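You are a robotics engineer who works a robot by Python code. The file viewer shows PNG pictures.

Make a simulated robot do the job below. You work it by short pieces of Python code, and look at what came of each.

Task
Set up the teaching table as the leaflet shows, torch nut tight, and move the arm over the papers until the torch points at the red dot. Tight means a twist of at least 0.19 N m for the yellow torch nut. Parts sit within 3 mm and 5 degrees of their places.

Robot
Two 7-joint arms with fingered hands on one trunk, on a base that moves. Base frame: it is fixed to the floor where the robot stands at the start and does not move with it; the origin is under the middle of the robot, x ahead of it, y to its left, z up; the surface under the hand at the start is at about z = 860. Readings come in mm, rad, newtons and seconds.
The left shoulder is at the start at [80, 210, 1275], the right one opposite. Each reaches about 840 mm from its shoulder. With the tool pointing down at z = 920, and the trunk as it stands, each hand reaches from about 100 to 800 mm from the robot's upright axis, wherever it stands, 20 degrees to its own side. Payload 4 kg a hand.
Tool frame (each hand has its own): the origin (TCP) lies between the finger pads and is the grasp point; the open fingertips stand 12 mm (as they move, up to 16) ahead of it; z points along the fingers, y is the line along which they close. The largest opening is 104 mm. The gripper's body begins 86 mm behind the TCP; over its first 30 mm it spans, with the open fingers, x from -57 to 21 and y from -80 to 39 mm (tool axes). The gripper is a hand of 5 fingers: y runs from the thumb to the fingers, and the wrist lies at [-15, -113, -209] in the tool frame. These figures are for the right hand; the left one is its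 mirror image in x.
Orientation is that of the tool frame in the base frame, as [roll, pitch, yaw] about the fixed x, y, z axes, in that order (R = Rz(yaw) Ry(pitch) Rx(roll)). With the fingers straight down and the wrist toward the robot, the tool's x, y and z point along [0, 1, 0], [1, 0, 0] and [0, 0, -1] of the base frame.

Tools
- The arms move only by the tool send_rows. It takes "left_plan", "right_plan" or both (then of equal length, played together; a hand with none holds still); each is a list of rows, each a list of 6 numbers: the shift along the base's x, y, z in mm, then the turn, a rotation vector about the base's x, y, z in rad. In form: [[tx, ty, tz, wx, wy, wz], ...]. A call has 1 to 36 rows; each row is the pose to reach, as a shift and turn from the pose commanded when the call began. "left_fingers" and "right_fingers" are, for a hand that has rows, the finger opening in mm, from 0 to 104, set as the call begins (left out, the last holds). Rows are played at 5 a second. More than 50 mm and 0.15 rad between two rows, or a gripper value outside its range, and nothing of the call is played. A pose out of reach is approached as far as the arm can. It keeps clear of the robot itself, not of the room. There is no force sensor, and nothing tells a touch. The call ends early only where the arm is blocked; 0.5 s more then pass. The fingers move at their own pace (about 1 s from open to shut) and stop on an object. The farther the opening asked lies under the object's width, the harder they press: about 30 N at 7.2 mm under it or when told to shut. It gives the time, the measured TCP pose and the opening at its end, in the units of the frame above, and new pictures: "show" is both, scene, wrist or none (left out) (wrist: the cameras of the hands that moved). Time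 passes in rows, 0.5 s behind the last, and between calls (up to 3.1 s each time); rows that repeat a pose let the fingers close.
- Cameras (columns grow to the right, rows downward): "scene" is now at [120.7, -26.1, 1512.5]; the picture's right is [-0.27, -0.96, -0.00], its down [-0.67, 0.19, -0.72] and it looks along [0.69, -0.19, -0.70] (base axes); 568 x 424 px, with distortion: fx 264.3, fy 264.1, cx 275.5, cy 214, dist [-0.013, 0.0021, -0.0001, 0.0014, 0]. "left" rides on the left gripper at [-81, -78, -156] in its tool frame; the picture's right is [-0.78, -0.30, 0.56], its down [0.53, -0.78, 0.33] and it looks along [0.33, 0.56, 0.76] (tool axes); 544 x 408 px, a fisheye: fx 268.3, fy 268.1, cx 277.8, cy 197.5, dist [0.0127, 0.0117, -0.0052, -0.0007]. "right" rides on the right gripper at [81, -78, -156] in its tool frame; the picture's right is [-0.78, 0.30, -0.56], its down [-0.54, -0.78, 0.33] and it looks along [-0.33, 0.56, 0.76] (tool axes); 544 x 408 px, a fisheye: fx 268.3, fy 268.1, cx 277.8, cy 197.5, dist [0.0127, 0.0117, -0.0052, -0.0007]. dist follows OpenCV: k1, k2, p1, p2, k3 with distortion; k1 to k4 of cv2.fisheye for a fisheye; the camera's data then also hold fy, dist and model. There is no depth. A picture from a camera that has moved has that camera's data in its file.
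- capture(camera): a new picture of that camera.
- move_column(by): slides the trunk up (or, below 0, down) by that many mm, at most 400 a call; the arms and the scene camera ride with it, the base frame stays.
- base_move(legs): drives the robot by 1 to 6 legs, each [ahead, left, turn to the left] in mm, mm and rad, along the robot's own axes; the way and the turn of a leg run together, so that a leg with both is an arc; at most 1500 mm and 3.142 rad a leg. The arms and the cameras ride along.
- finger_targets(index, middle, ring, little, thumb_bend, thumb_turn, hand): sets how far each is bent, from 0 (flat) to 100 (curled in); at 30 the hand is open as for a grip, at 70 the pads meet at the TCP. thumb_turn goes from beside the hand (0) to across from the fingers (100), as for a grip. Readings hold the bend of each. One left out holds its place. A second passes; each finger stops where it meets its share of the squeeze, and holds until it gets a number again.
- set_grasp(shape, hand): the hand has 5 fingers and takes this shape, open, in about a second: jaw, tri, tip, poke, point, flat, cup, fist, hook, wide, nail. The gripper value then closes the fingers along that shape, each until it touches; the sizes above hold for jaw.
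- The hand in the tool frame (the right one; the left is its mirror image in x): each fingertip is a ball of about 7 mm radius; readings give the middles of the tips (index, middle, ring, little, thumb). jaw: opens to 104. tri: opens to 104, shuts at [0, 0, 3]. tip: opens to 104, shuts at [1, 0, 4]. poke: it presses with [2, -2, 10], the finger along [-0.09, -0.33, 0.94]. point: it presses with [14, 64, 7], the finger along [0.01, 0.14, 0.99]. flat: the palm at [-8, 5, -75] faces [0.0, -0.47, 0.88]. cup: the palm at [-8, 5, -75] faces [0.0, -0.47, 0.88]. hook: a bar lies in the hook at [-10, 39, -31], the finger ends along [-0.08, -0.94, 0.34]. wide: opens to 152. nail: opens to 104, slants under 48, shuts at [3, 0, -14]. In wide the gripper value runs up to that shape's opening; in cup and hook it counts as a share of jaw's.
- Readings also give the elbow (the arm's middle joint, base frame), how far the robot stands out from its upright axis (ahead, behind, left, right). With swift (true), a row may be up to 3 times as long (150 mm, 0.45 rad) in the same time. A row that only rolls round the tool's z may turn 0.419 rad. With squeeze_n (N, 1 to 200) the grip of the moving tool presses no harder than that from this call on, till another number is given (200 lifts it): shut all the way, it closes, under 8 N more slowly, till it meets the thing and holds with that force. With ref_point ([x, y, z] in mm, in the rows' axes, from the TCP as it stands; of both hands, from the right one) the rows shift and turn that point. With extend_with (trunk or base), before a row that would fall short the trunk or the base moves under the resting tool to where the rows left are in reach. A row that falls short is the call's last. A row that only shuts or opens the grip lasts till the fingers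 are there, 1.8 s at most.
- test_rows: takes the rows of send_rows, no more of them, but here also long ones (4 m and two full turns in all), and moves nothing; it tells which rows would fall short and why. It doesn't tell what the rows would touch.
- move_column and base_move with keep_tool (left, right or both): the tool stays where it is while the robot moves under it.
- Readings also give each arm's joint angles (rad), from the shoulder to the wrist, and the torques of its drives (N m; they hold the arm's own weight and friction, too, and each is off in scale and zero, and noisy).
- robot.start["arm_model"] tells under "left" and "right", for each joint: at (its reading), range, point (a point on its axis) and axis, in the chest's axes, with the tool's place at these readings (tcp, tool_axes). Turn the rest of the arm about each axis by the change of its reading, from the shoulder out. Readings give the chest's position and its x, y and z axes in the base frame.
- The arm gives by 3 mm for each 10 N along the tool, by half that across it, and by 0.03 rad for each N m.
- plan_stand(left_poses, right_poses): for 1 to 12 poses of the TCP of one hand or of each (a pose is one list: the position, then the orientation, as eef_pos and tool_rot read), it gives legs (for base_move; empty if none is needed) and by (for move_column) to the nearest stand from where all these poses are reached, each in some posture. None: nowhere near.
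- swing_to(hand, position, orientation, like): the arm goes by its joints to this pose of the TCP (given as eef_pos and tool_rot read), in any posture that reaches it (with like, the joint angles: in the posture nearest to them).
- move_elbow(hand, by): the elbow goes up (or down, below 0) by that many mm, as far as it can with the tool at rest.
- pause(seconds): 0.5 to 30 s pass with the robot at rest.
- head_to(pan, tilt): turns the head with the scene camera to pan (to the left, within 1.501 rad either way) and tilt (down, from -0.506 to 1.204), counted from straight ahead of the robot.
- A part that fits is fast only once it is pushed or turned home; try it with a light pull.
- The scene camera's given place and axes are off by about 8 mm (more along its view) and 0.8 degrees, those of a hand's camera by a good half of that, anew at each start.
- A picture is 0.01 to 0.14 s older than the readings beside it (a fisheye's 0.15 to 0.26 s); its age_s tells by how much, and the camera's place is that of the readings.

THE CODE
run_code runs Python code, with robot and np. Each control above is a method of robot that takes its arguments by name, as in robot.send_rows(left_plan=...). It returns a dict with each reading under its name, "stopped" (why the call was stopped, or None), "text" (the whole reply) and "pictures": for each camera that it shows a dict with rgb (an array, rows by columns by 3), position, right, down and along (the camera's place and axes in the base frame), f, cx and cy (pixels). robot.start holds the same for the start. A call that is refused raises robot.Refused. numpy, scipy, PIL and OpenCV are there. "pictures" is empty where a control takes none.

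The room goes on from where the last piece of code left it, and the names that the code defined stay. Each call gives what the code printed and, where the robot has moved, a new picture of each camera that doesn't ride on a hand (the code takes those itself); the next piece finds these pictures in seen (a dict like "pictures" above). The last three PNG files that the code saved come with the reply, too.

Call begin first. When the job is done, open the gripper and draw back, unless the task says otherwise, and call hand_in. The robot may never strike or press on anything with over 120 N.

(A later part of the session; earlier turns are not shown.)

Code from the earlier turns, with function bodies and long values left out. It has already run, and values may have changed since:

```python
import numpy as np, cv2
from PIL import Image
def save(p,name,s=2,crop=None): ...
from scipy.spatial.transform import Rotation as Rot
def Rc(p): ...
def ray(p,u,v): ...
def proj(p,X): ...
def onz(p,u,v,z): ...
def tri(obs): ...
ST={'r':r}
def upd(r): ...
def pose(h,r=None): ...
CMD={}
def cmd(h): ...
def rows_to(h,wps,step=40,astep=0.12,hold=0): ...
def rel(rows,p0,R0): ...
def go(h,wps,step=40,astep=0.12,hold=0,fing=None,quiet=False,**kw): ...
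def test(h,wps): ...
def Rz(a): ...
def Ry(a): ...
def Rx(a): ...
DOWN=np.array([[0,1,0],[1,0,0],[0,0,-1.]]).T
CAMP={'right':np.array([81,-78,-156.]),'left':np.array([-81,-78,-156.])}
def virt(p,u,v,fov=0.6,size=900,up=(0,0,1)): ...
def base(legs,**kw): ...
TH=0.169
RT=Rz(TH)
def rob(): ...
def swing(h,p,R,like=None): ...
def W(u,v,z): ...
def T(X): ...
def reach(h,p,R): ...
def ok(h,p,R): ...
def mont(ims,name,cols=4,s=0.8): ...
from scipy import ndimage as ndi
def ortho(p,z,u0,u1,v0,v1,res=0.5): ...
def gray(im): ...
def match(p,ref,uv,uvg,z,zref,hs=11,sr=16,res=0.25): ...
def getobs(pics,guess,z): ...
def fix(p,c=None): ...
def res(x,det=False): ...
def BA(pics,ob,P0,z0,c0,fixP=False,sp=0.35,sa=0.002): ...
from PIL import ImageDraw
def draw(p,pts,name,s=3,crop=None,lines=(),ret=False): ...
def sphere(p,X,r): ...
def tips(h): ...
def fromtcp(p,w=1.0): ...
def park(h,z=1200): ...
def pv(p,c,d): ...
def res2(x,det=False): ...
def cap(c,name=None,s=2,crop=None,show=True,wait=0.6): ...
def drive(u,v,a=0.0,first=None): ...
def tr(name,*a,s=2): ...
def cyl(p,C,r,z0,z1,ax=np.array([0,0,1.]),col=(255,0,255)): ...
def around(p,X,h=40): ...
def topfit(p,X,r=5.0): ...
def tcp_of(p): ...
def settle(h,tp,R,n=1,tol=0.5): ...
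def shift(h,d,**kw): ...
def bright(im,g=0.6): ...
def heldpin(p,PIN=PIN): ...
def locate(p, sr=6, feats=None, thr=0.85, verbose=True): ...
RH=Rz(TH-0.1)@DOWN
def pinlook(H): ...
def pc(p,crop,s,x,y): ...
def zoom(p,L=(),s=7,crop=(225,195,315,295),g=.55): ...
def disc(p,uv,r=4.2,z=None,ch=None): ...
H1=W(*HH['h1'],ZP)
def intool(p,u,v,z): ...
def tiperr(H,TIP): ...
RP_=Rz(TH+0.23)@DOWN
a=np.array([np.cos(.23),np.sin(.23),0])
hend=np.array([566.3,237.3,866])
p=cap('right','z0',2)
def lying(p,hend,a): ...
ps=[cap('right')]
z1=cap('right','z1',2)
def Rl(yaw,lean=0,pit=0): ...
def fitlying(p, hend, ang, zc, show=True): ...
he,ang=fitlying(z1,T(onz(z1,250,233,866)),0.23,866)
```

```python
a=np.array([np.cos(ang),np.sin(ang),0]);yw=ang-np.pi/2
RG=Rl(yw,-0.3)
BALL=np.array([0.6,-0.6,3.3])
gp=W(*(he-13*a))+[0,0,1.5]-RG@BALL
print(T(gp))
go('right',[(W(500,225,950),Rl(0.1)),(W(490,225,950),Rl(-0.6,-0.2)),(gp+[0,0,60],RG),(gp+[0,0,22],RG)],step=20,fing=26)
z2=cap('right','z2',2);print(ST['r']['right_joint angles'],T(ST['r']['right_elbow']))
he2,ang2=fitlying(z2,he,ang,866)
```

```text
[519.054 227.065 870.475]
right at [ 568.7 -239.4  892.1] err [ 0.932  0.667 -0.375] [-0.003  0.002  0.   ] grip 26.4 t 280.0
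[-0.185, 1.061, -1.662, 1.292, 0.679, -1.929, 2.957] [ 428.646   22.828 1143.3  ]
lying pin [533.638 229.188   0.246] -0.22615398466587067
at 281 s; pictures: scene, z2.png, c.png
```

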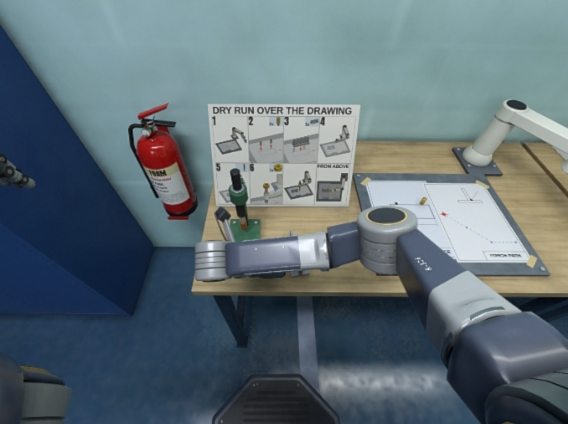

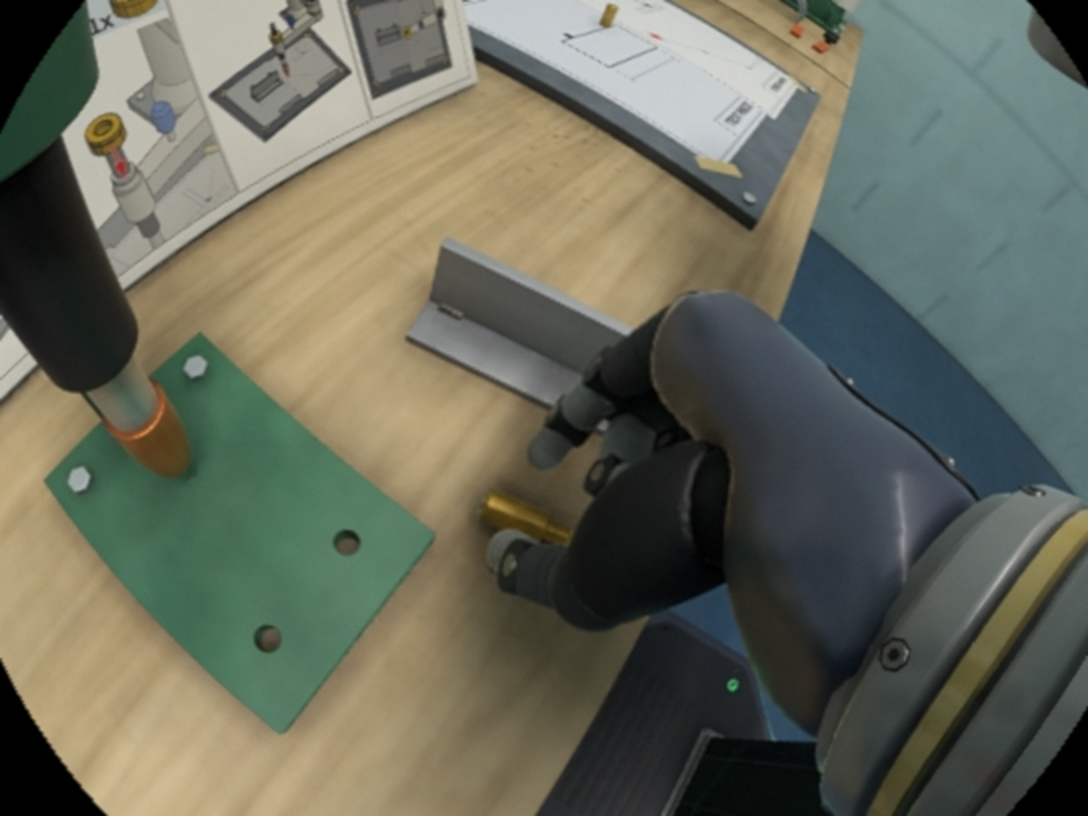

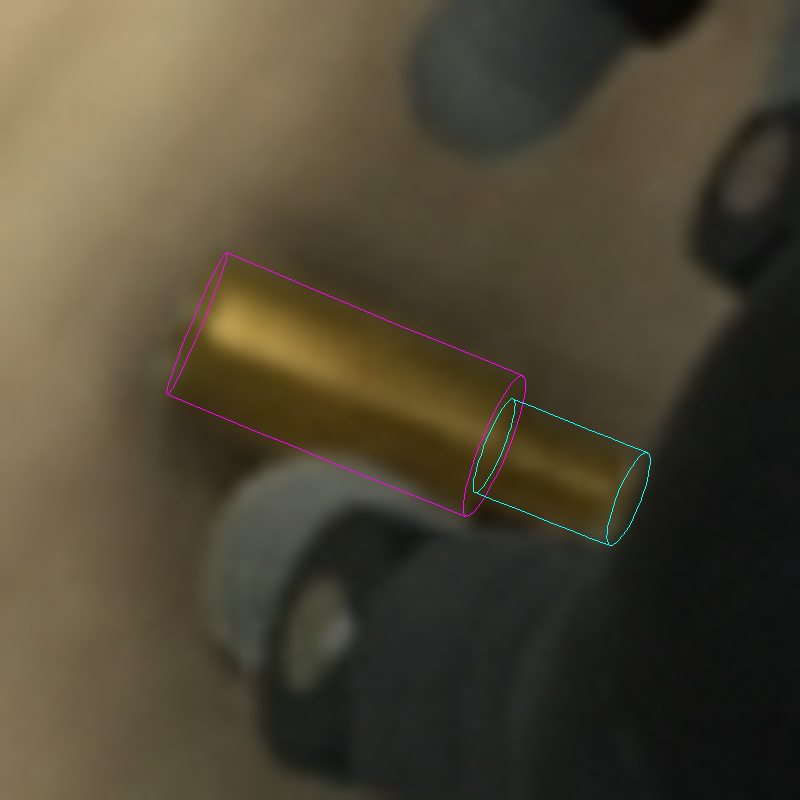

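```python
he=np.array([533.4,229.6,866]);ang=0.242;a=np.array([np.cos(ang),np.sin(ang),0])
gp=W(*(he-13*a))+[0,0,1.3]-RG@BALL
go('right',(gp+[0,0,3],RG),step=5);go('right',(gp,RG),step=1.5)
pa=settle('right',gp,RG,n=0)
r=go('right',(None,None),fing=9.5,hold=9,squeeze_n=5);print(r['right_fingertips'])
pb=cap('right')
shift('right',[0,0,4],step=2)
ps=[pa,pb]
for i in range(4):
    ps.append(cap('right',wait=2));print(ST['r']['right_grip_width'],ST['r']['right_fingertips'][0],ST['r']['right_fingertips'][4])
mont([zoom(p,lying(p,he,a),6) for p in ps],'m.png',3,1)
```

```text
right at [ 569.  -239.7  873.6] err [0.619 1.812 0.325] [-0.001  0.001 -0.   ] grip 26.4 t 281.9
right at [ 568.5 -239.6  872. ] err [0.119 1.912 1.725] [0.003 0.001 0.001] grip 26.7 t 282.7
settled err [-0.645 -1.529 -1.438] [-0.003 -0.001 -0.002] cmd off [0. 0. 0.]
right at [ 568.1 -239.2  870.7] err [-0.281  2.312  0.425] [0.003 0.001 0.001] grip 13.4 t 285.5
[[0.7, 9.7, 2.7], [-8.9, -3.3, -56.3], [-25.4, -6.0, -64.6], [-37.2, -5.4, -68.7], [1.0, -13.0, 1.3]]
right at [ 568.  -241.1  875.2] err [-0.381  0.412  0.925] [-0.001  0.001  0.002] grip 12.3 t 287.0
12.0 [0.8, 9.7, 2.4] [-0.1, -13.0, 3.5]
12.0 [0.8, 9.7, 2.4] [-0.1, -13.0, 3.5]
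12.0 [0.8, 9.7, 2.4] [1.2, -13.2, 3.5]
12.0 [0.8, 9.7, 2.4] [1.2, -13.2, 3.5]
at 295 s; pictures: scene, m.png
```

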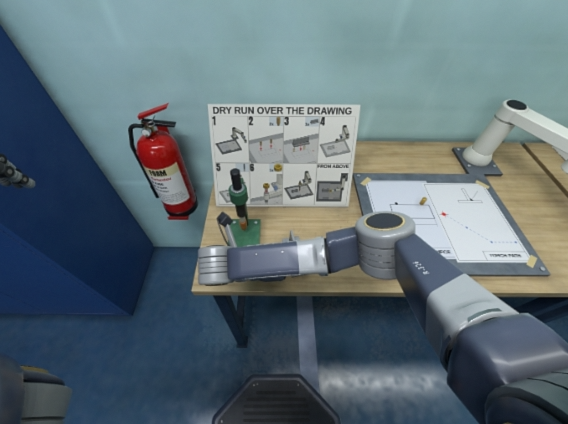

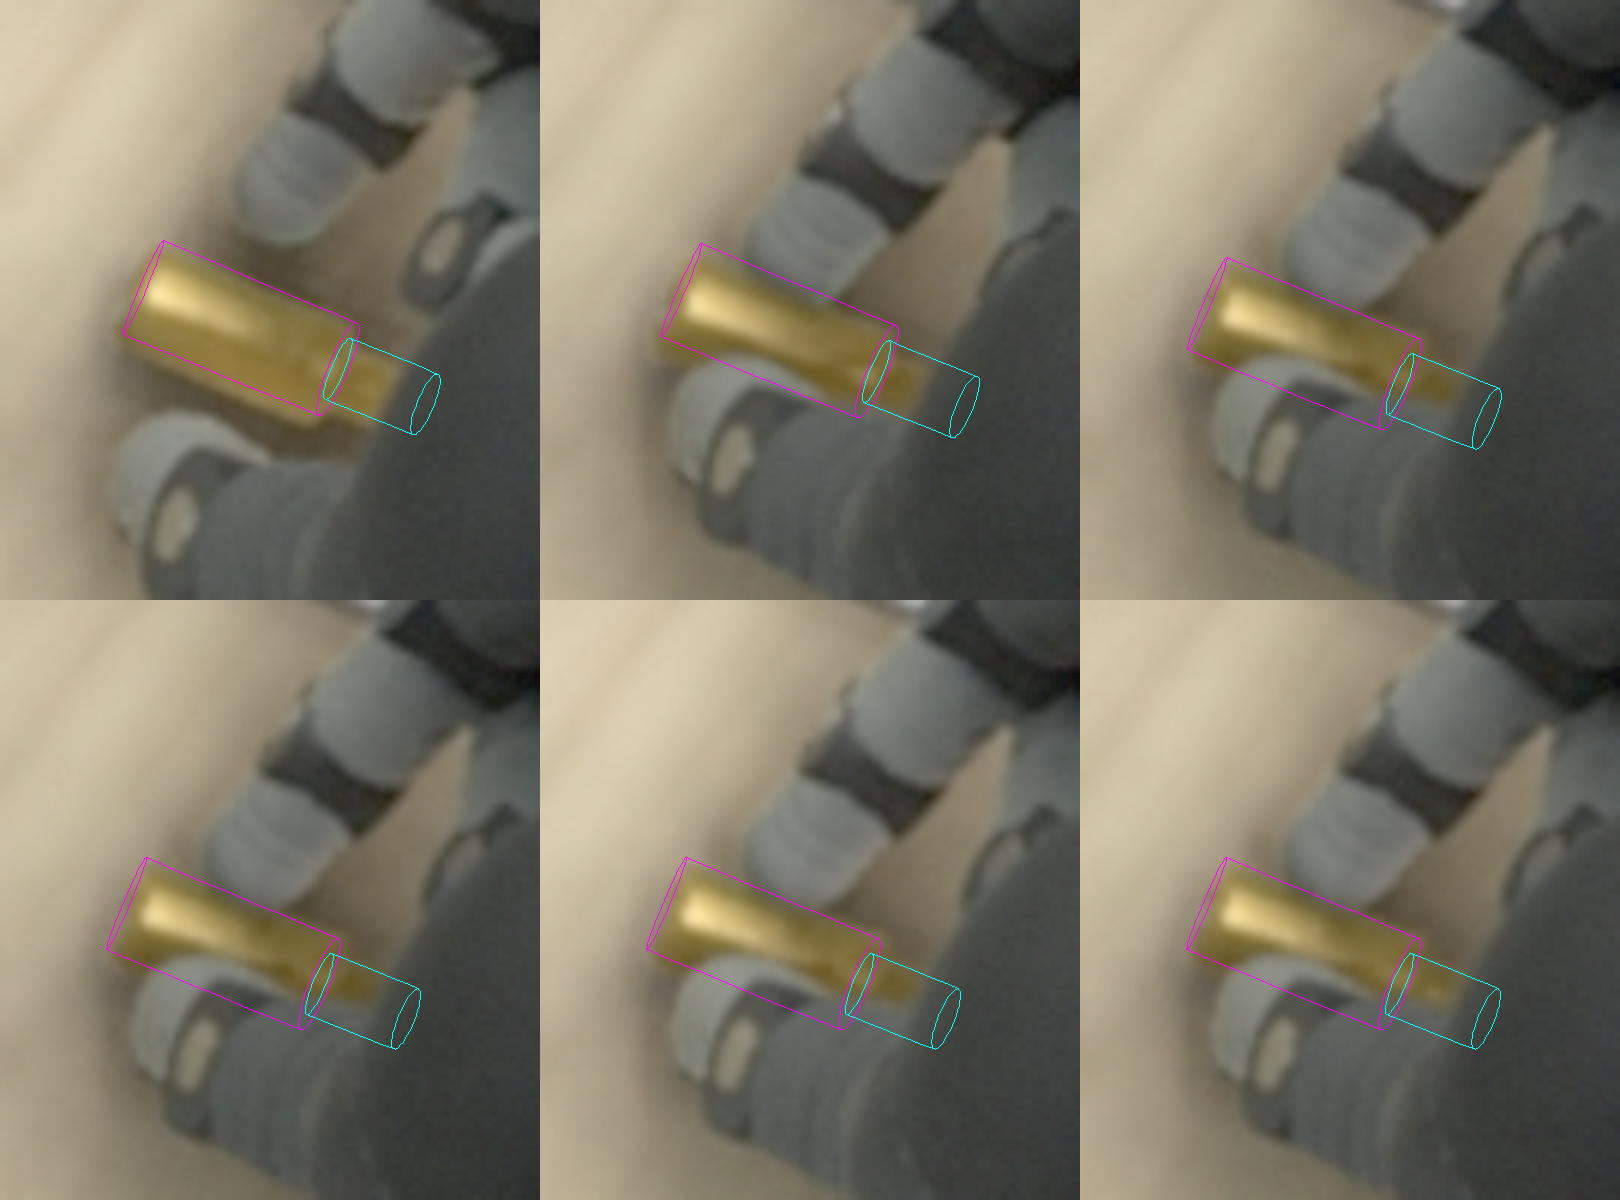

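```python
shift('right',[0,0,10],step=4)
p=cap('right');ps=[p]
def yellow(p,crop=(235,225,295,275)):
    im=p['rgb'][crop[1]:crop[3],crop[0]:crop[2]].astype(float)
    return int((((im[...,0]+im[...,1]-2*im[...,2])/(im.sum(-1)+10))>0.5).sum())
print(yellow(p),ST['r']['right_grip_width'])
RD=Rl(1.1,-0.3)
go('right',[(W(520,225,935),RG),(W(545,120,945),Rl(-0.6,-0.3)),(W(570,20,930),Rl(0.2,-0.3)),(W(600,-150,905),RD)],step=12,astep=0.08)
p=locate(cap('right'));ps.append(p);print(yellow(p),ST['r']['right_grip_width'])
mont([zoom(p,[],6) for p in ps],'m.png',2,1);save(p,'w.png',2)
```

```text
right at [ 569.7 -241.3  884.4] err [1.319 0.212 0.125] [-0.001  0.001  0.002] grip 9.3 t 296.0
122 9.8
right at [ 711.1 -595.4  905.9] err [0.118 2.745 0.9  ] [ 0.001 -0.002 -0.001] grip 9.8 t 306.1
Traceback (most recent call last):
  File "code53", line 10, in <module>
    p=locate(cap('right'));ps.append(p);print(yellow(p),ST['r']['right_grip_width'])
  File "code35", line 16, in locate
    s=least_squares(lambda d:np.r_[((proj(mv(d),X)-PX)/0.25).ravel(),d[:2]/2,d[2]/0.7,d[3:]/0.002],np.zeros(6),loss='soft_l1',x_scale='jac')
  File "code35", line 16, in <lambda>
    s=least_squares(lambda d:np.r_[((proj(mv(d),X)-PX)/0.25).ravel(),d[:2]/2,d[2]/0.7,d[3:]/0.002],np.zeros(6),loss='soft_l1',x_scale='jac')
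                                     ~~~~^^^^^^^^^
  File "code2", line 16, in proj
    X=np.asarray(X,float); c=(X-p['position'])@Rc(p); k=p['dist']
                              ~^~~~~~~~~~~~~~
ValueError: operands could not be broadcast together with shapes (0,) (3,)
at 307 s; pictures: scene
```

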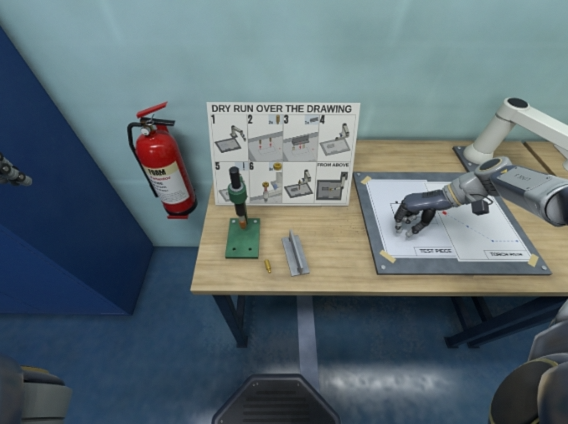

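```python
mont([zoom(ps[0],lying(ps[0],he,a),6)],'m.png',1,1)
go('right',[(W(590,-100,950),Rl(0.8)),(W(540,150,960),Rl(0.3)),(W(510,200,930),Rl(0.2))],fing=40)
z3=cap('right','z3',2)
```

```text
FELL SHORT time: 311.6
left_eef_pos: [407.3, 100.6, 1231.5]
left_tool_rot: [3.14, 0.003, 1.748]
left_grip_width: 103.8
left_shape: jaw
left_bend: [30.0, 30.0, 30.0, 30.0, 30.0, 97.0]
left_fingertips: [[-6.1, 57.6, 3.2], [10.7, 59.2, 3.8], [27.6, 59.6, 0.5], [42.9, 57.6, -18.6], [1.0, -58.8, 2.5]]
left_joint angles: [1.679, 1.424, -0.709, 2.032, 1.62, -1.789, 0.29]
left_joint torques: [0.01, 9.58, 2.8, -1.12, -0.07, 0.97, -0.15]
left_elbow: [93.8, 163.9, 1221.5]
right_eef_pos: [624.5, -370.4, 958.0]
right_tool_rot: [-3.14, -0.004, 2.17]
right_grip_width: 39.6
right_shape: tip
right_bend: [54.0, 93.0, 95.0
right at [ 624.5 -370.4  958. ] err [  61.105 -102.131   28.   ] [0.003 0.003 0.23 ] grip 39.6 t 311.6
at 312 s; pictures: scene, m.png, z3.png
```

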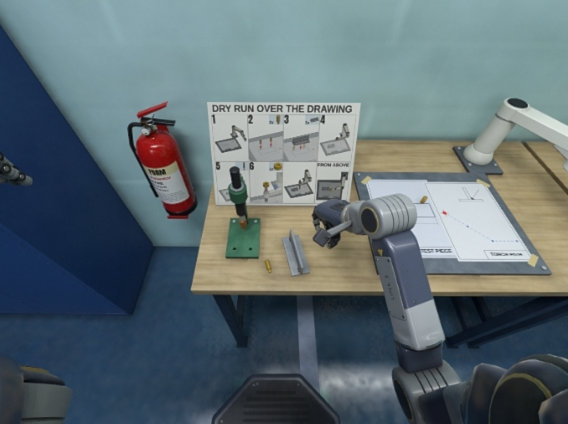

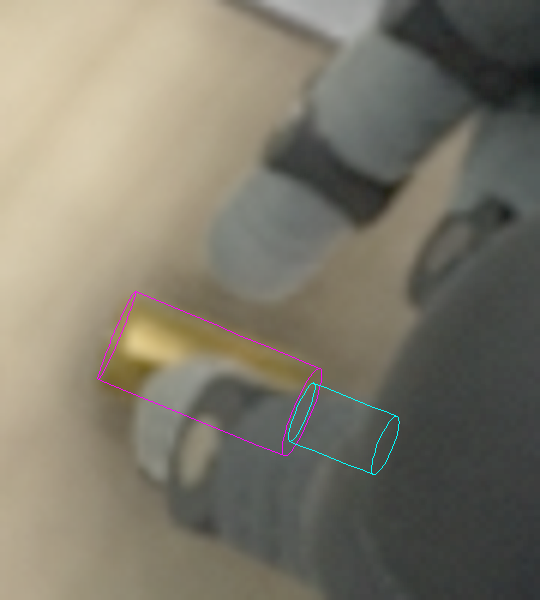

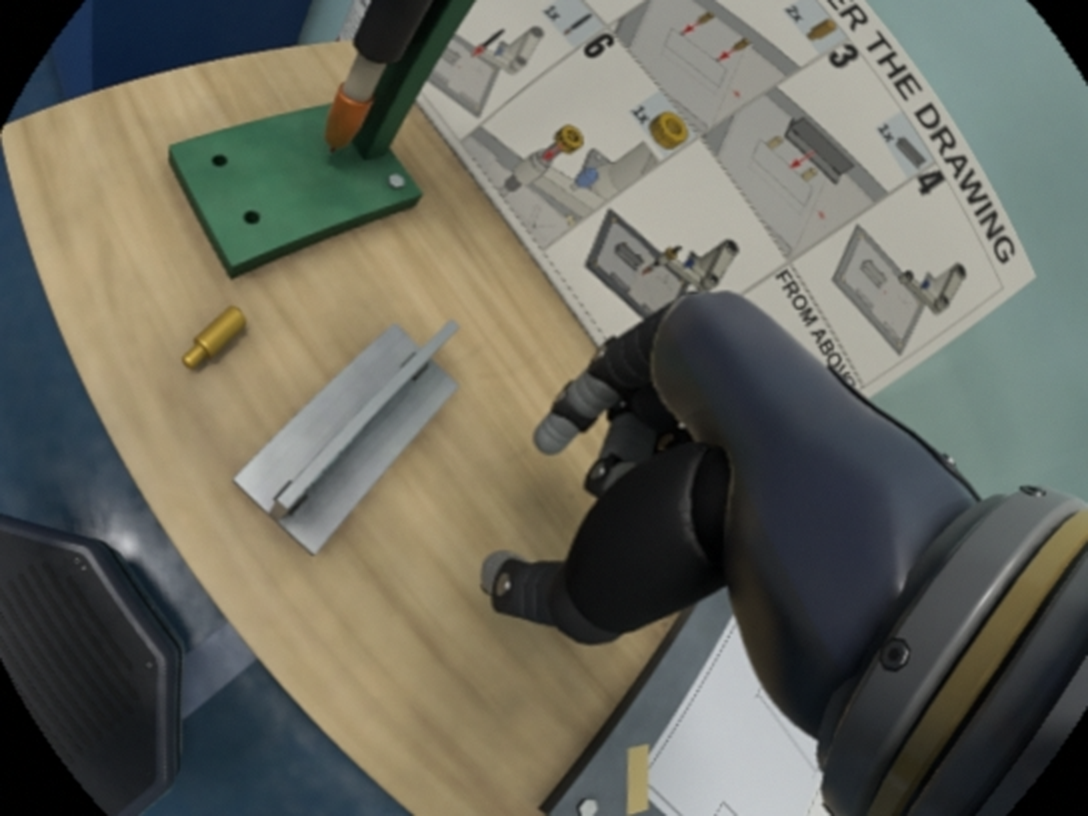

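```python
r=ST['r'];print(r['right_joint angles'],T(r['right_elbow']),r['chest position'],r['trunk travel left (down, up)'])
print(reach('right',W(510,200,930),Rl(0.2)))
r=upd(robot.move_elbow(hand='right',by=120));print(r['right_joint angles'],T(r['right_elbow']));CMD.pop('right',None)
import inspect
def go(h,wps,step=40,astep=0.12,hold=0,fing=None,quiet=False,**kw):
    if isinstance(wps,tuple): wps=[wps]
    rows=rows_to(h,wps,step,astep,hold)
    while rows:
        ch=rows[:36];rows=rows[36:]
        a={h+'_plan':rel(ch,*cmd(h))}
        if fing is not None: a[h+'_fingers']=fing; fing=None
        r=upd(robot.send_rows(**a,**kw))
        CMD[h]=ch[-1]
        p,R=pose(h); e=p-ch[-1][0]; ea=Rot.from_matrix(R@ch[-1][1].T).as_rotvec()
        msg=[l for l in r['text'].split('\n') if 'reach' in l or 'short' in l or 'block' in l]
        if r.get('stopped') or np.linalg.norm(e)>15 or msg:
            print('FELL SHORT',msg,T(p),r[h+'_joint angles']); CMD.pop(h); raise RuntimeError('short')
    if not quiet: print(h,'at',T(p),'err',e@RT,ea@RT,'grip',r[h+'_grip_width'],'elb',T(r[h+'_elbow']).round(),'t',r['time'])
    return r
print(reach('right',W(510,200,930),Rl(0.2)))
```

```text
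[0.428, 0.274, -0.618, 1.923, -2.861, 1.499, 3.014] [223.334 -43.686 988.6  ] [147.9, -333.9, 1282.2] [-657.0, 183.0]
right hand would fall short: row 1 (row 1: joint 5, 7 at its end (1 is at the shoulder); short by 120.0 mm and 0.227 rad; another posture of the arm reaches the last pose; with extend_with the robot looks for a place from which the rows are in reach)
[0.428, 0.274, -0.618, 1.923, -2.861, 1.499, 3.014] [223.334 -43.686 988.6  ]
right hand would fall short: row 1 (row 1: joint 5, 7 at its end (1 is at the shoulder); short by 120.0 mm and 0.227 rad; another posture of the arm reaches the last pose; with extend_with the robot looks for a place from which the rows are in reach)
at 313 s; pictures: scene
```

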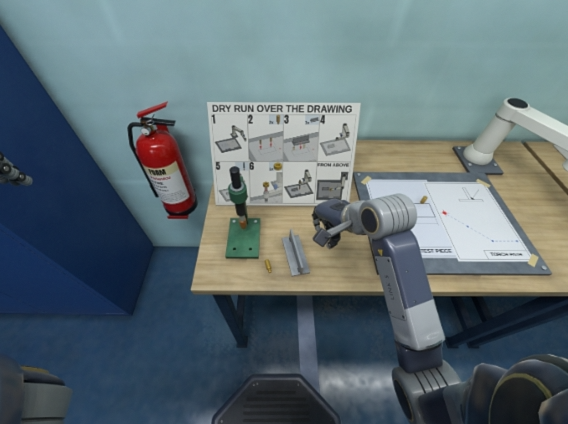

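```python
r=upd(robot.move_column(by=150));CMD.clear()
print(T(pose('right')[0]))
go('right',(W(520,-80,1130),Rl(0.7)))
NORM=[0.9,1.38,-0.58,1.68,1.0,-1.8,0.33]
swing('right',W(500,-100,1130),Rl(0.3),like=NORM)
r=upd(robot.move_column(by=-150));CMD.clear();print(T(pose('right')[0]),r['chest position'])
```

```text
[ 553.665   89.044 1107.6  ]
right at [ 520.018  -80.208 1129.4  ] err [ 0.018 -0.208 -0.6  ] [ 0.006 -0.006  0.003] grip 39.6 elb [ 227.  -78. 1145.] t 316.5
right [603.8, -565.0, 1130.4] [1.419, 0.365, -1.0, 2.033, 0.679, -1.616, -0.41] [277.6, -625.8, 1147.0] t 322.9
[500.947 -97.446 981.4  ] [146.6, -334.9, 1283.8]
at 325 s; pictures: scene
```

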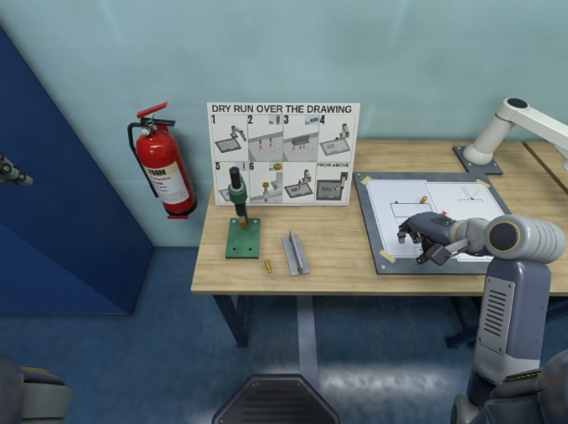

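```python
go('right',[(W(450,0,1060),Rl(0.1)),(W(420,130,1130),Rl(0.0))])
upd(robot.set_grasp(shape='nail',hand='right'))
r=go('right',(None,None),fing=12,hold=6,squeeze_n=5);print(r['right_fingertips'],r['right_bend'])
LR=Rz(TH-0.5)@Ry(-0.3)@DOWN
tpL=W(400,260,1200)-LR@CAMP['left'];print(T(tpL),reach('left',tpL,LR))
```

```text
right at [ 421.966  128.152 1127.9  ] err [ 1.966 -1.848 -2.1  ] [ 0.003 -0.001  0.003] grip 39.7 elb [ 432. -149. 1259.] t 327.7
right at [ 419.894  127.897 1128.6  ] err [-0.106 -2.103 -1.4  ] [ 0.003 -0.001  0.004] grip 11.8 elb [ 434. -150. 1258.] t 332.5
[[3.3, 12.8, -14.1], [-9.1, -4.6, -47.3], [-24.7, -6.7, -55.5], [-36.2, -7.7, -62.2], [1.7, -12.9, -14.8]] [74.0, 93.0, 95.0, 96.0, 50.0, 100.0]
[ 544.685  273.257 1074.018] every row is in reach
at 333 s; pictures: scene
```

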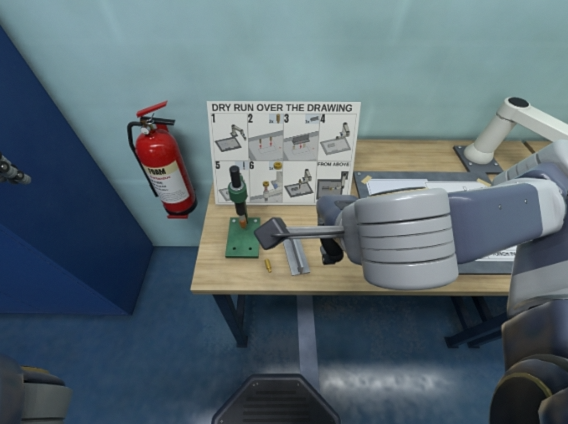

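```python
LR=Rl(0,1.35)
tpL=W(420,290,1150)-LR@CAMP['left'];print(T(tpL),reach('left',tpL,LR))
if ok('left',tpL,LR):
    go('left',[(W(440,450,1150),Rl(0,0.7)),(tpL+RT@[0,120,0],LR),(tpL,LR)],fing=10)
    ims=[]
    def side(h=45,s=9):
        p=cap('left');t,R=pose('right');tp=tips('right')
        c=proj(p,t+R@[0,0,-12]);
        return p,t,R,tp
    def vview(p,X,half=40,size=700,L=(),up=(0,0,1)):
        d=X-p['position'];D=np.linalg.norm(d);d=d/D;x=np.cross(d,up);x/=np.linalg.norm(x);y=np.cross(d,x)
        g=(np.arange(size)-size/2)/(size/2)*half
        m=proj(p,X+g[None,:,None]*x+g[:,None,None]*y).astype(np.float32)
        im=Image.fromarray(cv2.remap(p['rgb'],m[...,0],m[...,1],cv2.INTER_CUBIC));dr=ImageDraw.Draw(im)
        for l in L:
            col=(255,0,255)
            if isinstance(l,tuple): l,col=l
            q=np.array(l)-p['position'];k=D/(q@d)
            dr.line([tuple(a) for a in np.c_[q@x*k,q@y*k]/half*size/2+size/2],fill=col)
        return np.asarray(im)
    for sh,g in(('nail',12),('nail',24),('tip',12)):
        if ST['r']['right_shape']!=sh: upd(robot.set_grasp(shape=sh,hand='right'))
        go('right',(None,None),fing=g,hold=8,quiet=True)
        p,t,R,tp=side()
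        ims.append(bright(vview(p,t+R@[0,0,-15],40,600,[sphere(p,tp[0],7),sphere(p,tp[4],7)]),.6))
    mont(ims,'m.png',3,1);save(p,'w.png',2)
```

```text
[ 498.     155.527 1036.801] every row is in reach
left at [ 495.399  152.447 1035.5  ] err [-2.601 -3.079 -1.301] [-0.     0.002 -0.001] grip 9.4 elb [ 105.  245. 1042.] t 336.7
at 347 s; pictures: scene, m.png, w.png
```

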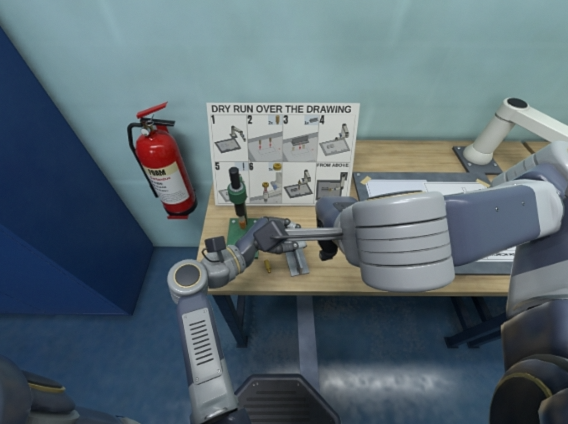

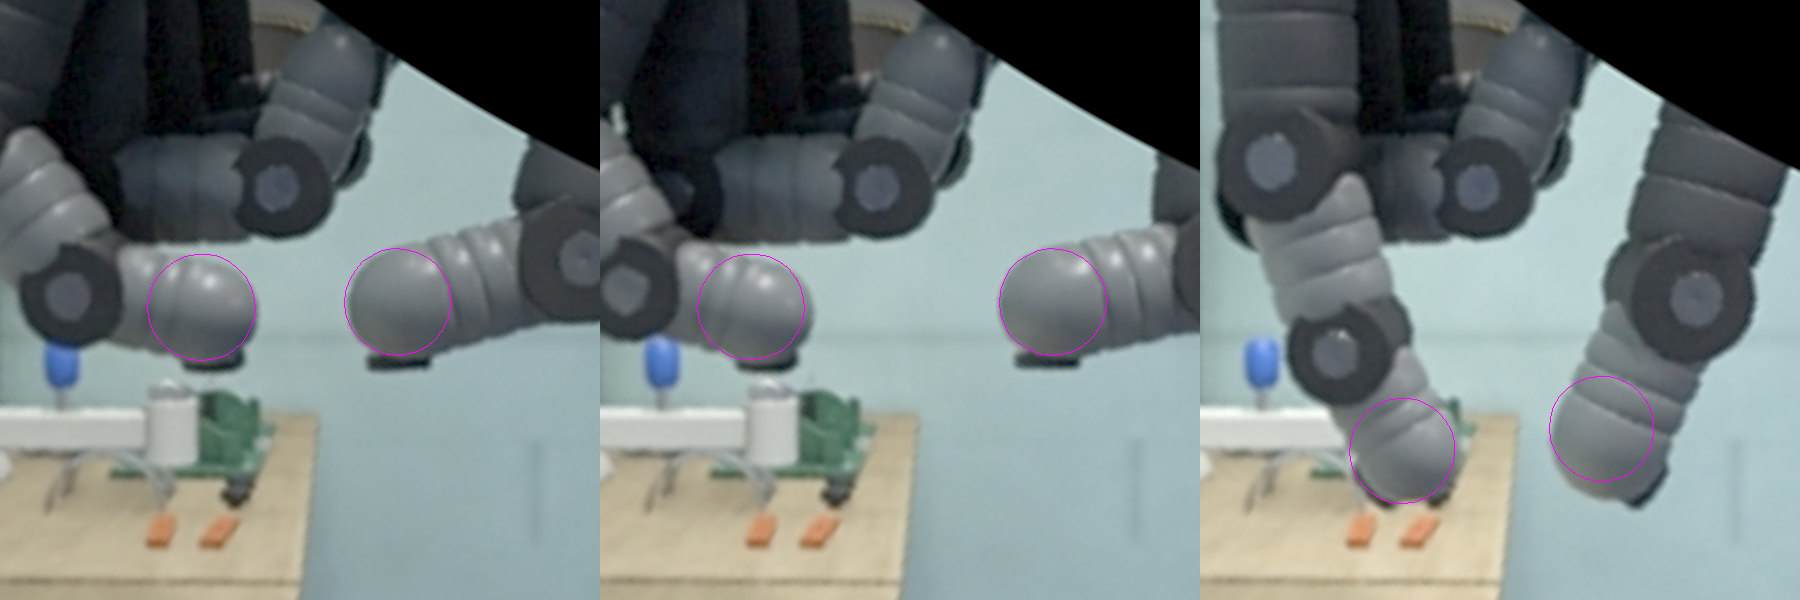

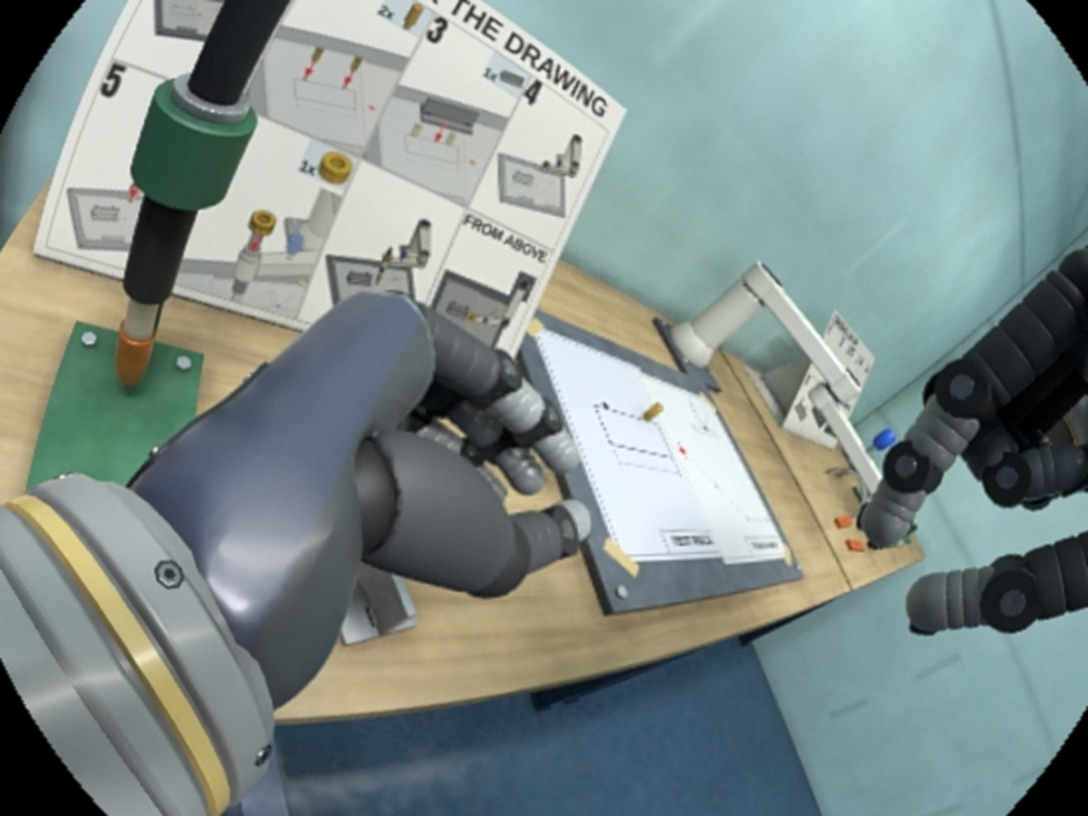

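```python
go('left',[(W(470,400,1040),LR),(W(420,560,1080),Rl(0,0.9))],fing=30)
upd(robot.set_grasp(shape='nail',hand='right'))
go('right',[(W(480,200,1000),Rl(0)),(W(500,215,930),Rl(0))],fing=24)
z4=cap('right','z4',2,show=False)
he,ang=fitlying(z4,np.array([533,231,865.5]),0.24,865.5)
print(ST['r']['right_joint angles'])
for yw,ln in((ang-np.pi/2,-0.15),(ang-np.pi/2,-0.25)):print(reach('right',W(514,226,856),Rl(yw,ln)))
```

```text
left at [ 419.427  561.554 1077.4  ] err [-0.573  1.554 -2.6  ] [ 0.004  0.002 -0.004] grip 28.8 elb [ 147.  548. 1017.] t 350.1
right at [501.735 213.958 927.7  ] err [ 1.735 -1.042 -2.3  ] [ 0.003 -0.001  0.003] grip 24.9 elb [ 449.  -87. 1217.] t 353.4
lying pin [532.169 231.755   0.283] -0.22074086964130402
[0.22, 1.321, -1.951, 1.845, 0.565, -1.433, 1.868]
every row is in reach
every row is in reach
at 354 s; pictures: scene, c.png
```

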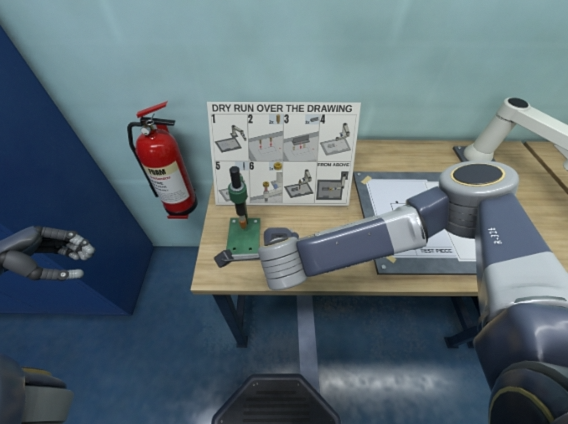

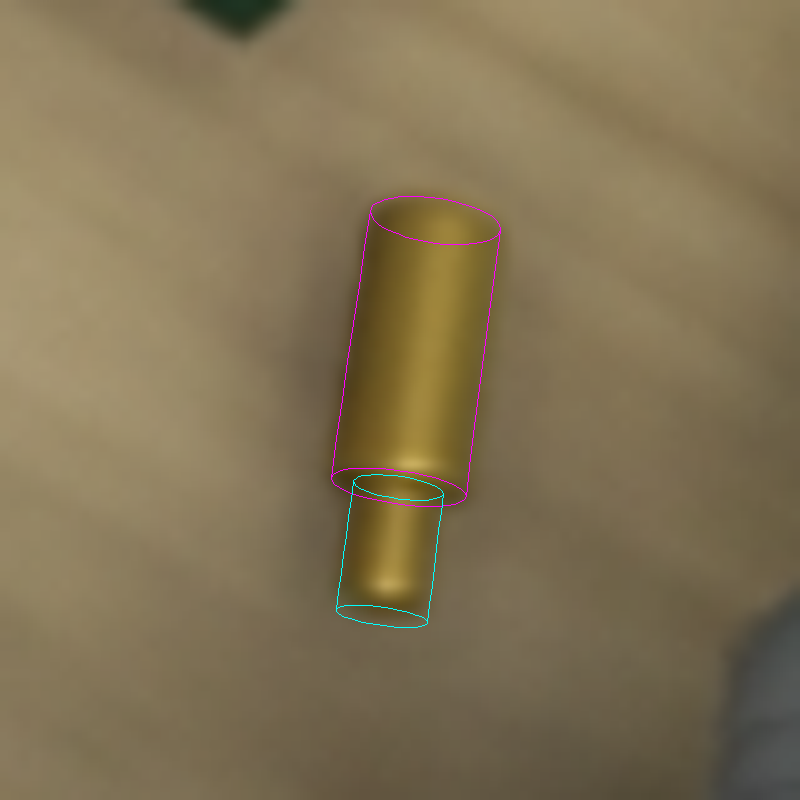

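```python
a=np.array([np.cos(ang),np.sin(ang),0]);RG=Rl(ang-np.pi/2,-0.1)
NB=np.array([2.5,0,-14.4])
gp=W(*(he-17.5*a))*[1,1,0]+[0,0,868.0]-RG@NB
go('right',[(W(490,222,920),Rl(-0.6,-0.1)),(gp+[0,0,55]-RT@[20,0,0],RG),(gp+[0,0,18],RG)],step=20)
p=cap('right');he,ang2=fitlying(p,he,ang,865.5,show=False);print(ST['r']['right_joint angles'])
t,R=tcp_of(p);print('hover err',(t-gp)@RT)
gp=W(*(he-17.5*a))*[1,1,0]+[0,0,868.0]-RG@NB
e=(t-cmd('right')[0])*[1,1,0]
go('right',(gp+[0,0,3]-e*.7,RG),step=5);go('right',(gp+[0,0,-1.0]-e*.7,RG),step=1.5)
pa=settle('right',gp,RG,n=0)
mont([zoom(q,lying(q,he,a),6,(225,185,335,295)) for q in (p,pa)],'m.png',2,1)
```

```text
right at [513.544 223.711 869.   ] err [-0.815 -2.858 -2.422] [-0.006  0.001  0.005] grip 24.9 elb [ 435.   29. 1139.] t 358.4
lying pin [532.691 232.927   0.39 ] -0.18986479938030243
[-0.204, 1.079, -1.646, 1.185, 0.803, -1.901, 2.768]
hover err [-1.291 -2.733 16.363]
right at [515.383 227.353 854.5  ] err [-0.401 -2.3   -1.922] [-0.007  0.     0.004] grip 24.9 elb [ 429.   31. 1135.] t 360.2
right at [516.005 226.841 853.2  ] err [ 0.221 -2.812  0.778] [-0.005 -0.002  0.005] grip 25.0 elb [ 427.   33. 1136.] t 361.2
settled err [-0.364  1.178 -0.028] [ 0.005  0.    -0.004] cmd off [ 0.903  1.913 -1.   ]
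at 362 s; pictures: scene, m.png
```

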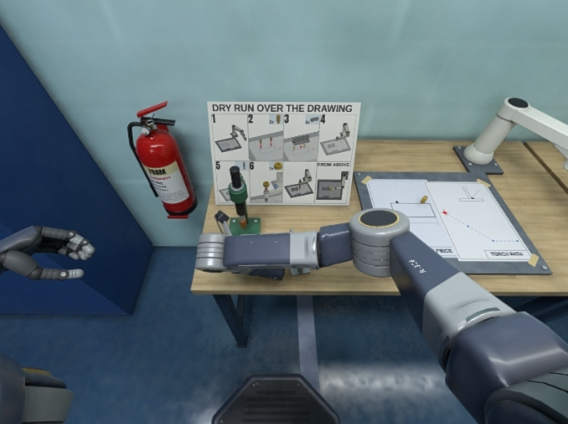

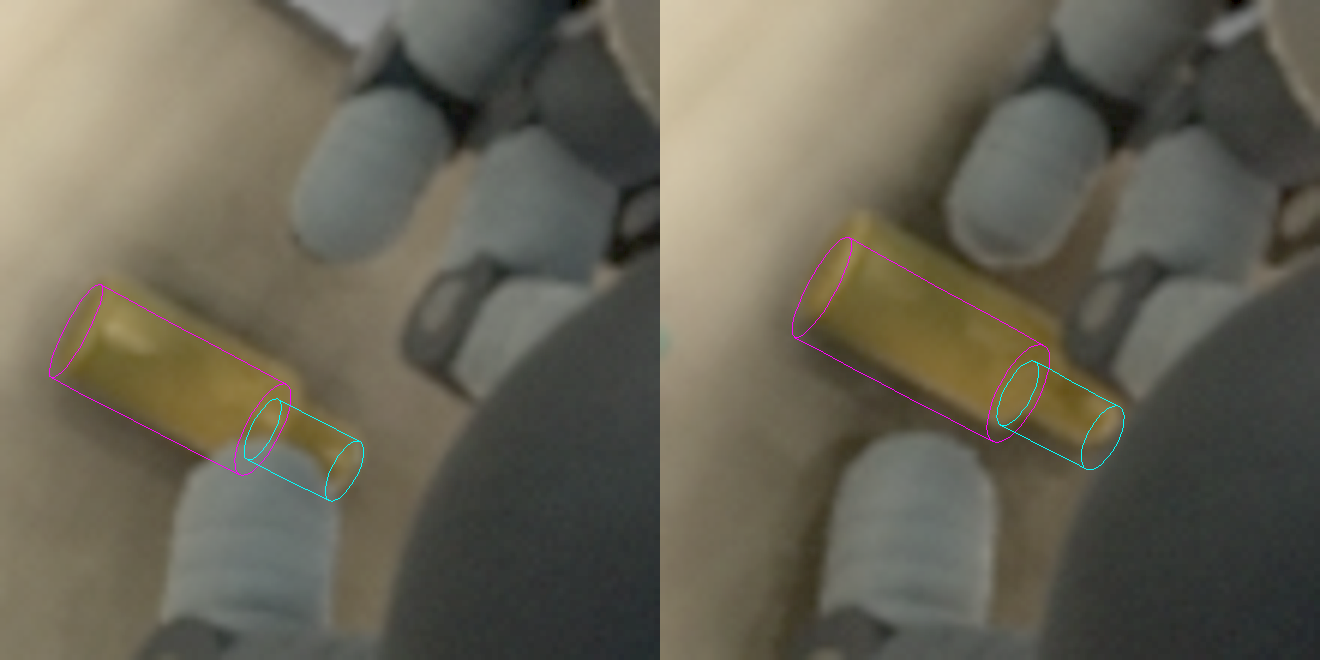

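```python
r=go('right',(None,None),fing=0,hold=9,squeeze_n=5);print(r['right_fingertips'])
ps=[cap('right')]
shift('right',[0,0,11],step=6)
for i in range(5):
    ps.append(cap('right',wait=2));print(ST['r']['right_grip_width'],ST['r']['right_fingertips'][0],ST['r']['right_fingertips'][4])
mont([zoom(q,lying(q,he,a),5,(225,185,335,295)) for q in ps],'m.png',3,1)
```

```text
right at [516.481 226.659 853.3  ] err [ 0.697 -2.995  0.878] [-0.007 -0.001  0.005] grip 9.0 elb [ 427.   33. 1136.] t 363.8
[[3.4, 10.6, -13.9], [-8.8, -3.2, -56.5], [-24.8, -5.7, -62.5], [-35.6, -7.8, -67.7], [1.4, -13.4, -16.1]]
right at [515.233 227.074 862.2  ] err [-0.55  -2.579 -1.222] [-0.005 -0.     0.005] grip 8.2 elb [ 428.   33. 1138.] t 365.2
8.2 [3.0, 9.8, -12.6] [2.1, -12.4, -15.0]
8.2 [3.0, 9.8, -12.6] [2.1, -12.4, -15.0]
8.1 [4.4, 10.9, -13.9] [0.4, -12.2, -14.3]
8.1 [4.4, 10.9, -13.9] [0.4, -12.2, -14.3]
8.1 [4.4, 10.9, -13.9] [2.6, -13.3, -14.7]
at 375 s; pictures: scene, m.png
```

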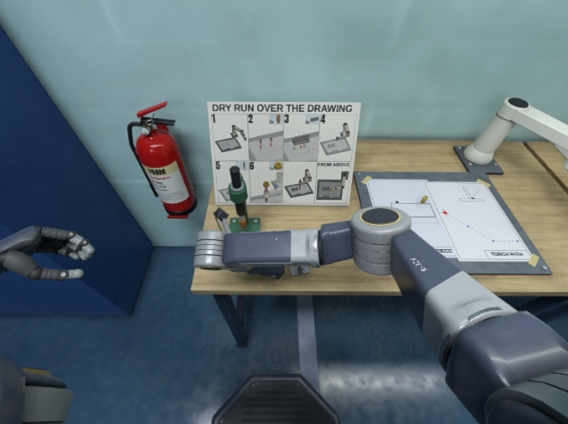

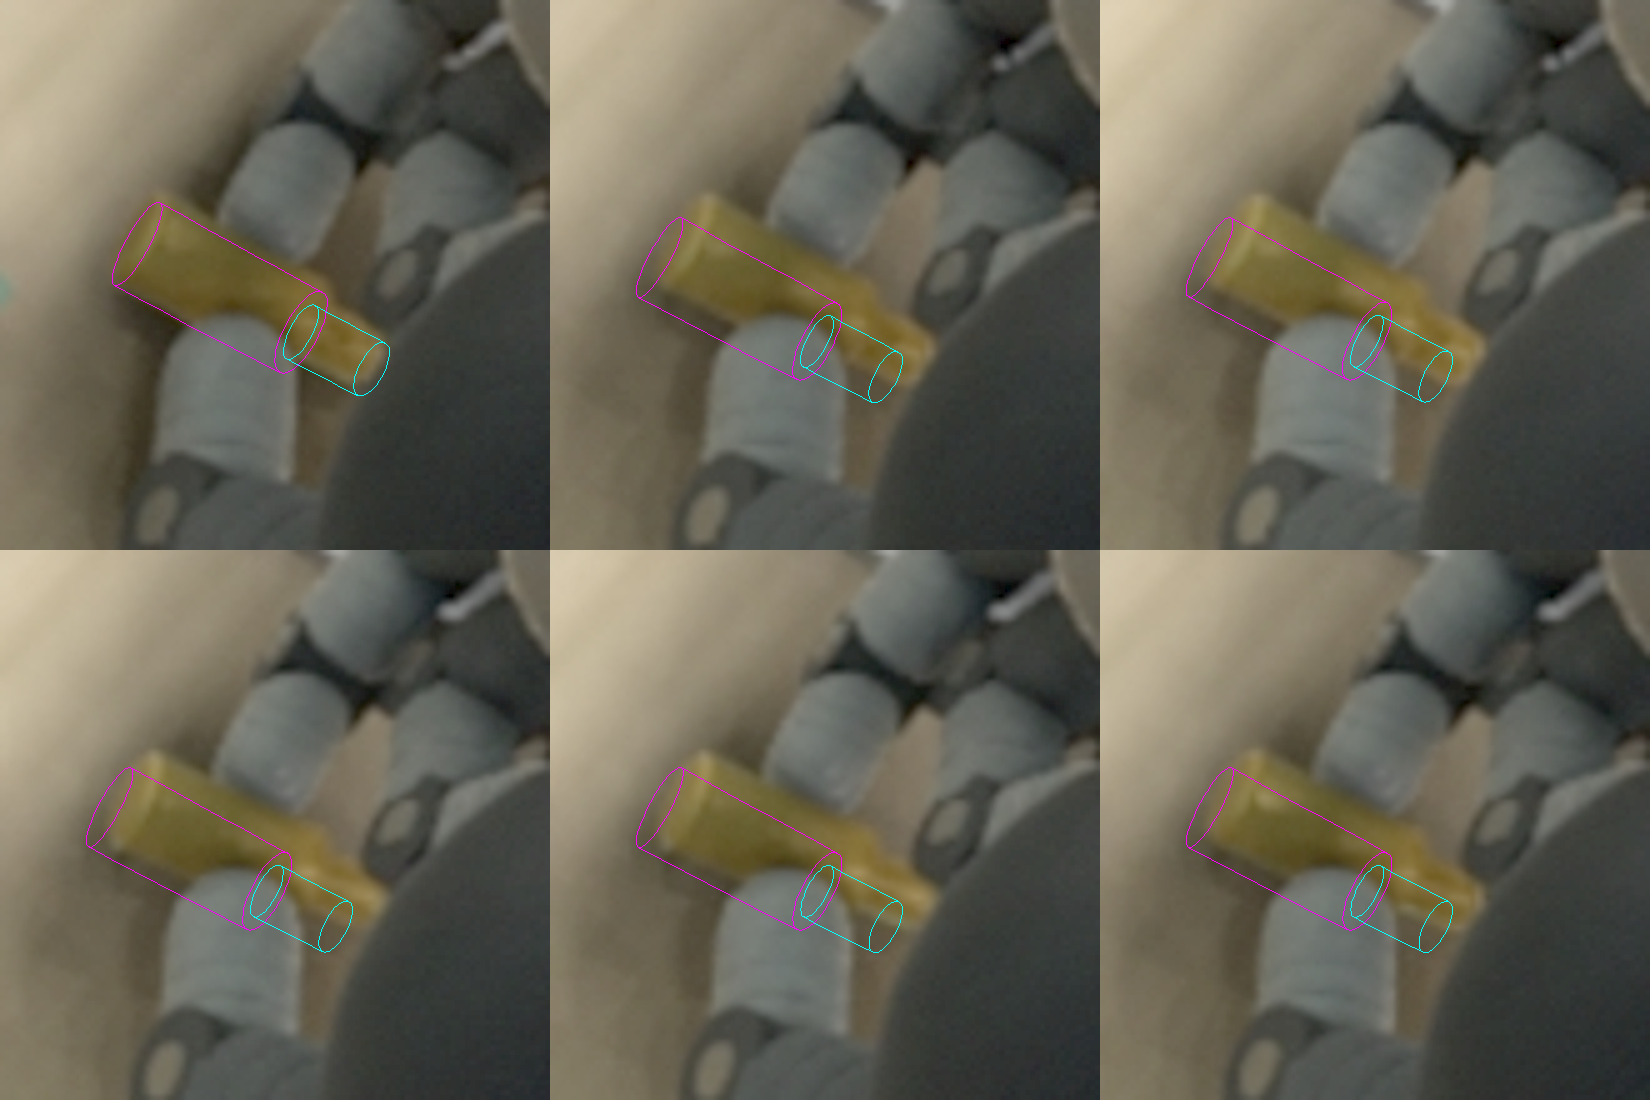

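```python
def handover_frames(C,yaw,beta):
    RR=Rl(yaw,-0.1-beta)
    ax=RR@np.array([np.cos(.1),0,np.sin(.1)])
    zl=-ax;yr=RR[:,1];xl=-yr;yl=np.cross(zl,xl)
    return RR,np.array([xl,yl,zl]).T,ax
for C,yaw,beta in [((520,40,950),0,0),((520,40,950),0,0.4),((520,40,950),0.5,0),((520,40,950),0.5,0.4),((520,60,950),0.8,0.3)]:
    RR,RLf,ax=handover_frames(C,yaw,beta)
    print(C,yaw,beta,'| R',reach('right',W(*C)-RR@NB,RR)[:130],'| L',reach('left',W(*C)+ax*10,RLf)[:260])
```

```text
(520, 40, 950) 0 0 | R every row is in reach | L left hand would fall short: row 1 (row 1: the arm would meet the other arm; short by 339.0 mm and 1.065 rad; the last pose is in reach with the trunk moved by -150.0 mm; with extend_with the robot looks for a place from which the rows are in reach)
(520, 40, 950) 0 0.4 | R every row is in reach | L left hand would fall short: row 1 (row 1: the arm would meet the other arm; short by 343.0 mm and 1.012 rad; the last pose is in reach with the trunk moved by -50.0 mm; with extend_with the robot looks for a place from which the rows are in reach)
(520, 40, 950) 0.5 0 | R every row is in reach | L left hand would fall short: row 1 (row 1: the arm would meet the other arm; short by 342.0 mm and 1.187 rad; the last pose is in reach with the trunk moved by 50.0 mm; with extend_with the robot looks for a place from which the rows are in reach)
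(520, 40, 950) 0.5 0.4 | R every row is in reach | L left hand would fall short: row 1 (row 1: the arm would meet the other arm; short by 346.0 mm and 1.204 rad; the last pose is in reach with the trunk moved by 150.0 mm; with extend_with the robot looks for a place from which the rows are in reach)
(520, 60, 950) 0.8 0.3 | R every row is in reach | L left hand would fall short: row 1 (row 1: the arm would meet the other arm; short by 328.0 mm and 1.309 rad; the last pose is in reach with the trunk moved by 100.0 mm; with extend_with the robot looks for a place from which the rows are in reach)
at 375 s; pictures: scene
```

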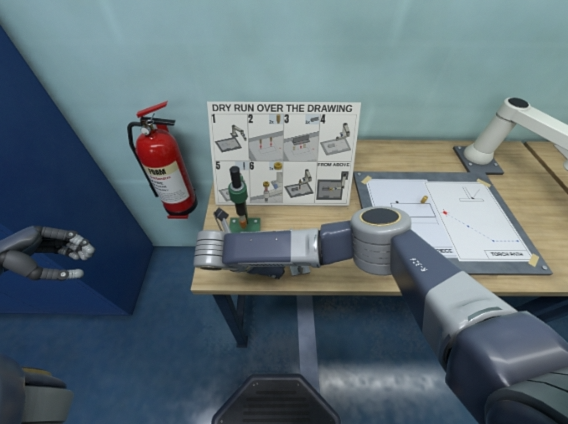

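```python
c,Rq=cmd('right')
go('right',[(c+[0,0,25],Rq)],step=8)
p=cap('right',wait=0);print(ST['r']['right_grip_width'])
if ST['r']['right_grip_width']>5:
    RR,RLf,ax=handover_frames(None,0.2,0.3);C=W(530,20,945)
    go('right',[(W(510,215,915),Rl(-1.1,-0.1)),(W(525,120,920),Rl(-0.5,-0.15)),(C-RR@NB,RR)],step=14,astep=0.1)
    q=cap('right');mont([zoom(x,[],5,(225,185,335,295)) for x in (p,q)],'m.png',2,1)
    print(ST['r']['right_joint angles'],ST['r']['left_joint angles'])
    for yaw,beta in [(0.2,0.3),(0.5,0.3),(0,0.5),(0.6,0.5)]:
        RR_,RL_,ax_=handover_frames(C,yaw,beta)
        print(yaw,beta,'| L',reach('left',C+ax_*40,RL_)[:260])
```

```text
right at [514.971 227.322 887.5  ] err [-0.812 -2.332 -0.922] [-0.005 -0.002  0.004] grip 8.1 elb [ 435.   27. 1150.] t 376.3
8.1
right at [529.483  21.043 929.3  ] err [ 0.139 -2.197 -1.463] [0.006 0.002 0.   ] grip 7.7 elb [ 308. -274. 1324.] t 381.0
[1.047, 1.658, -2.353, 1.857, 0.309, -0.122, 1.836] [1.639, 0.538, -0.627, 1.733, 1.541, -1.934, 0.031]
0.2 0.3 | L every row is in reach
0.5 0.3 | L every row is in reach
0 0.5 | L every row is in reach
0.6 0.5 | L every row is in reach
at 382 s; pictures: scene, m.png
```

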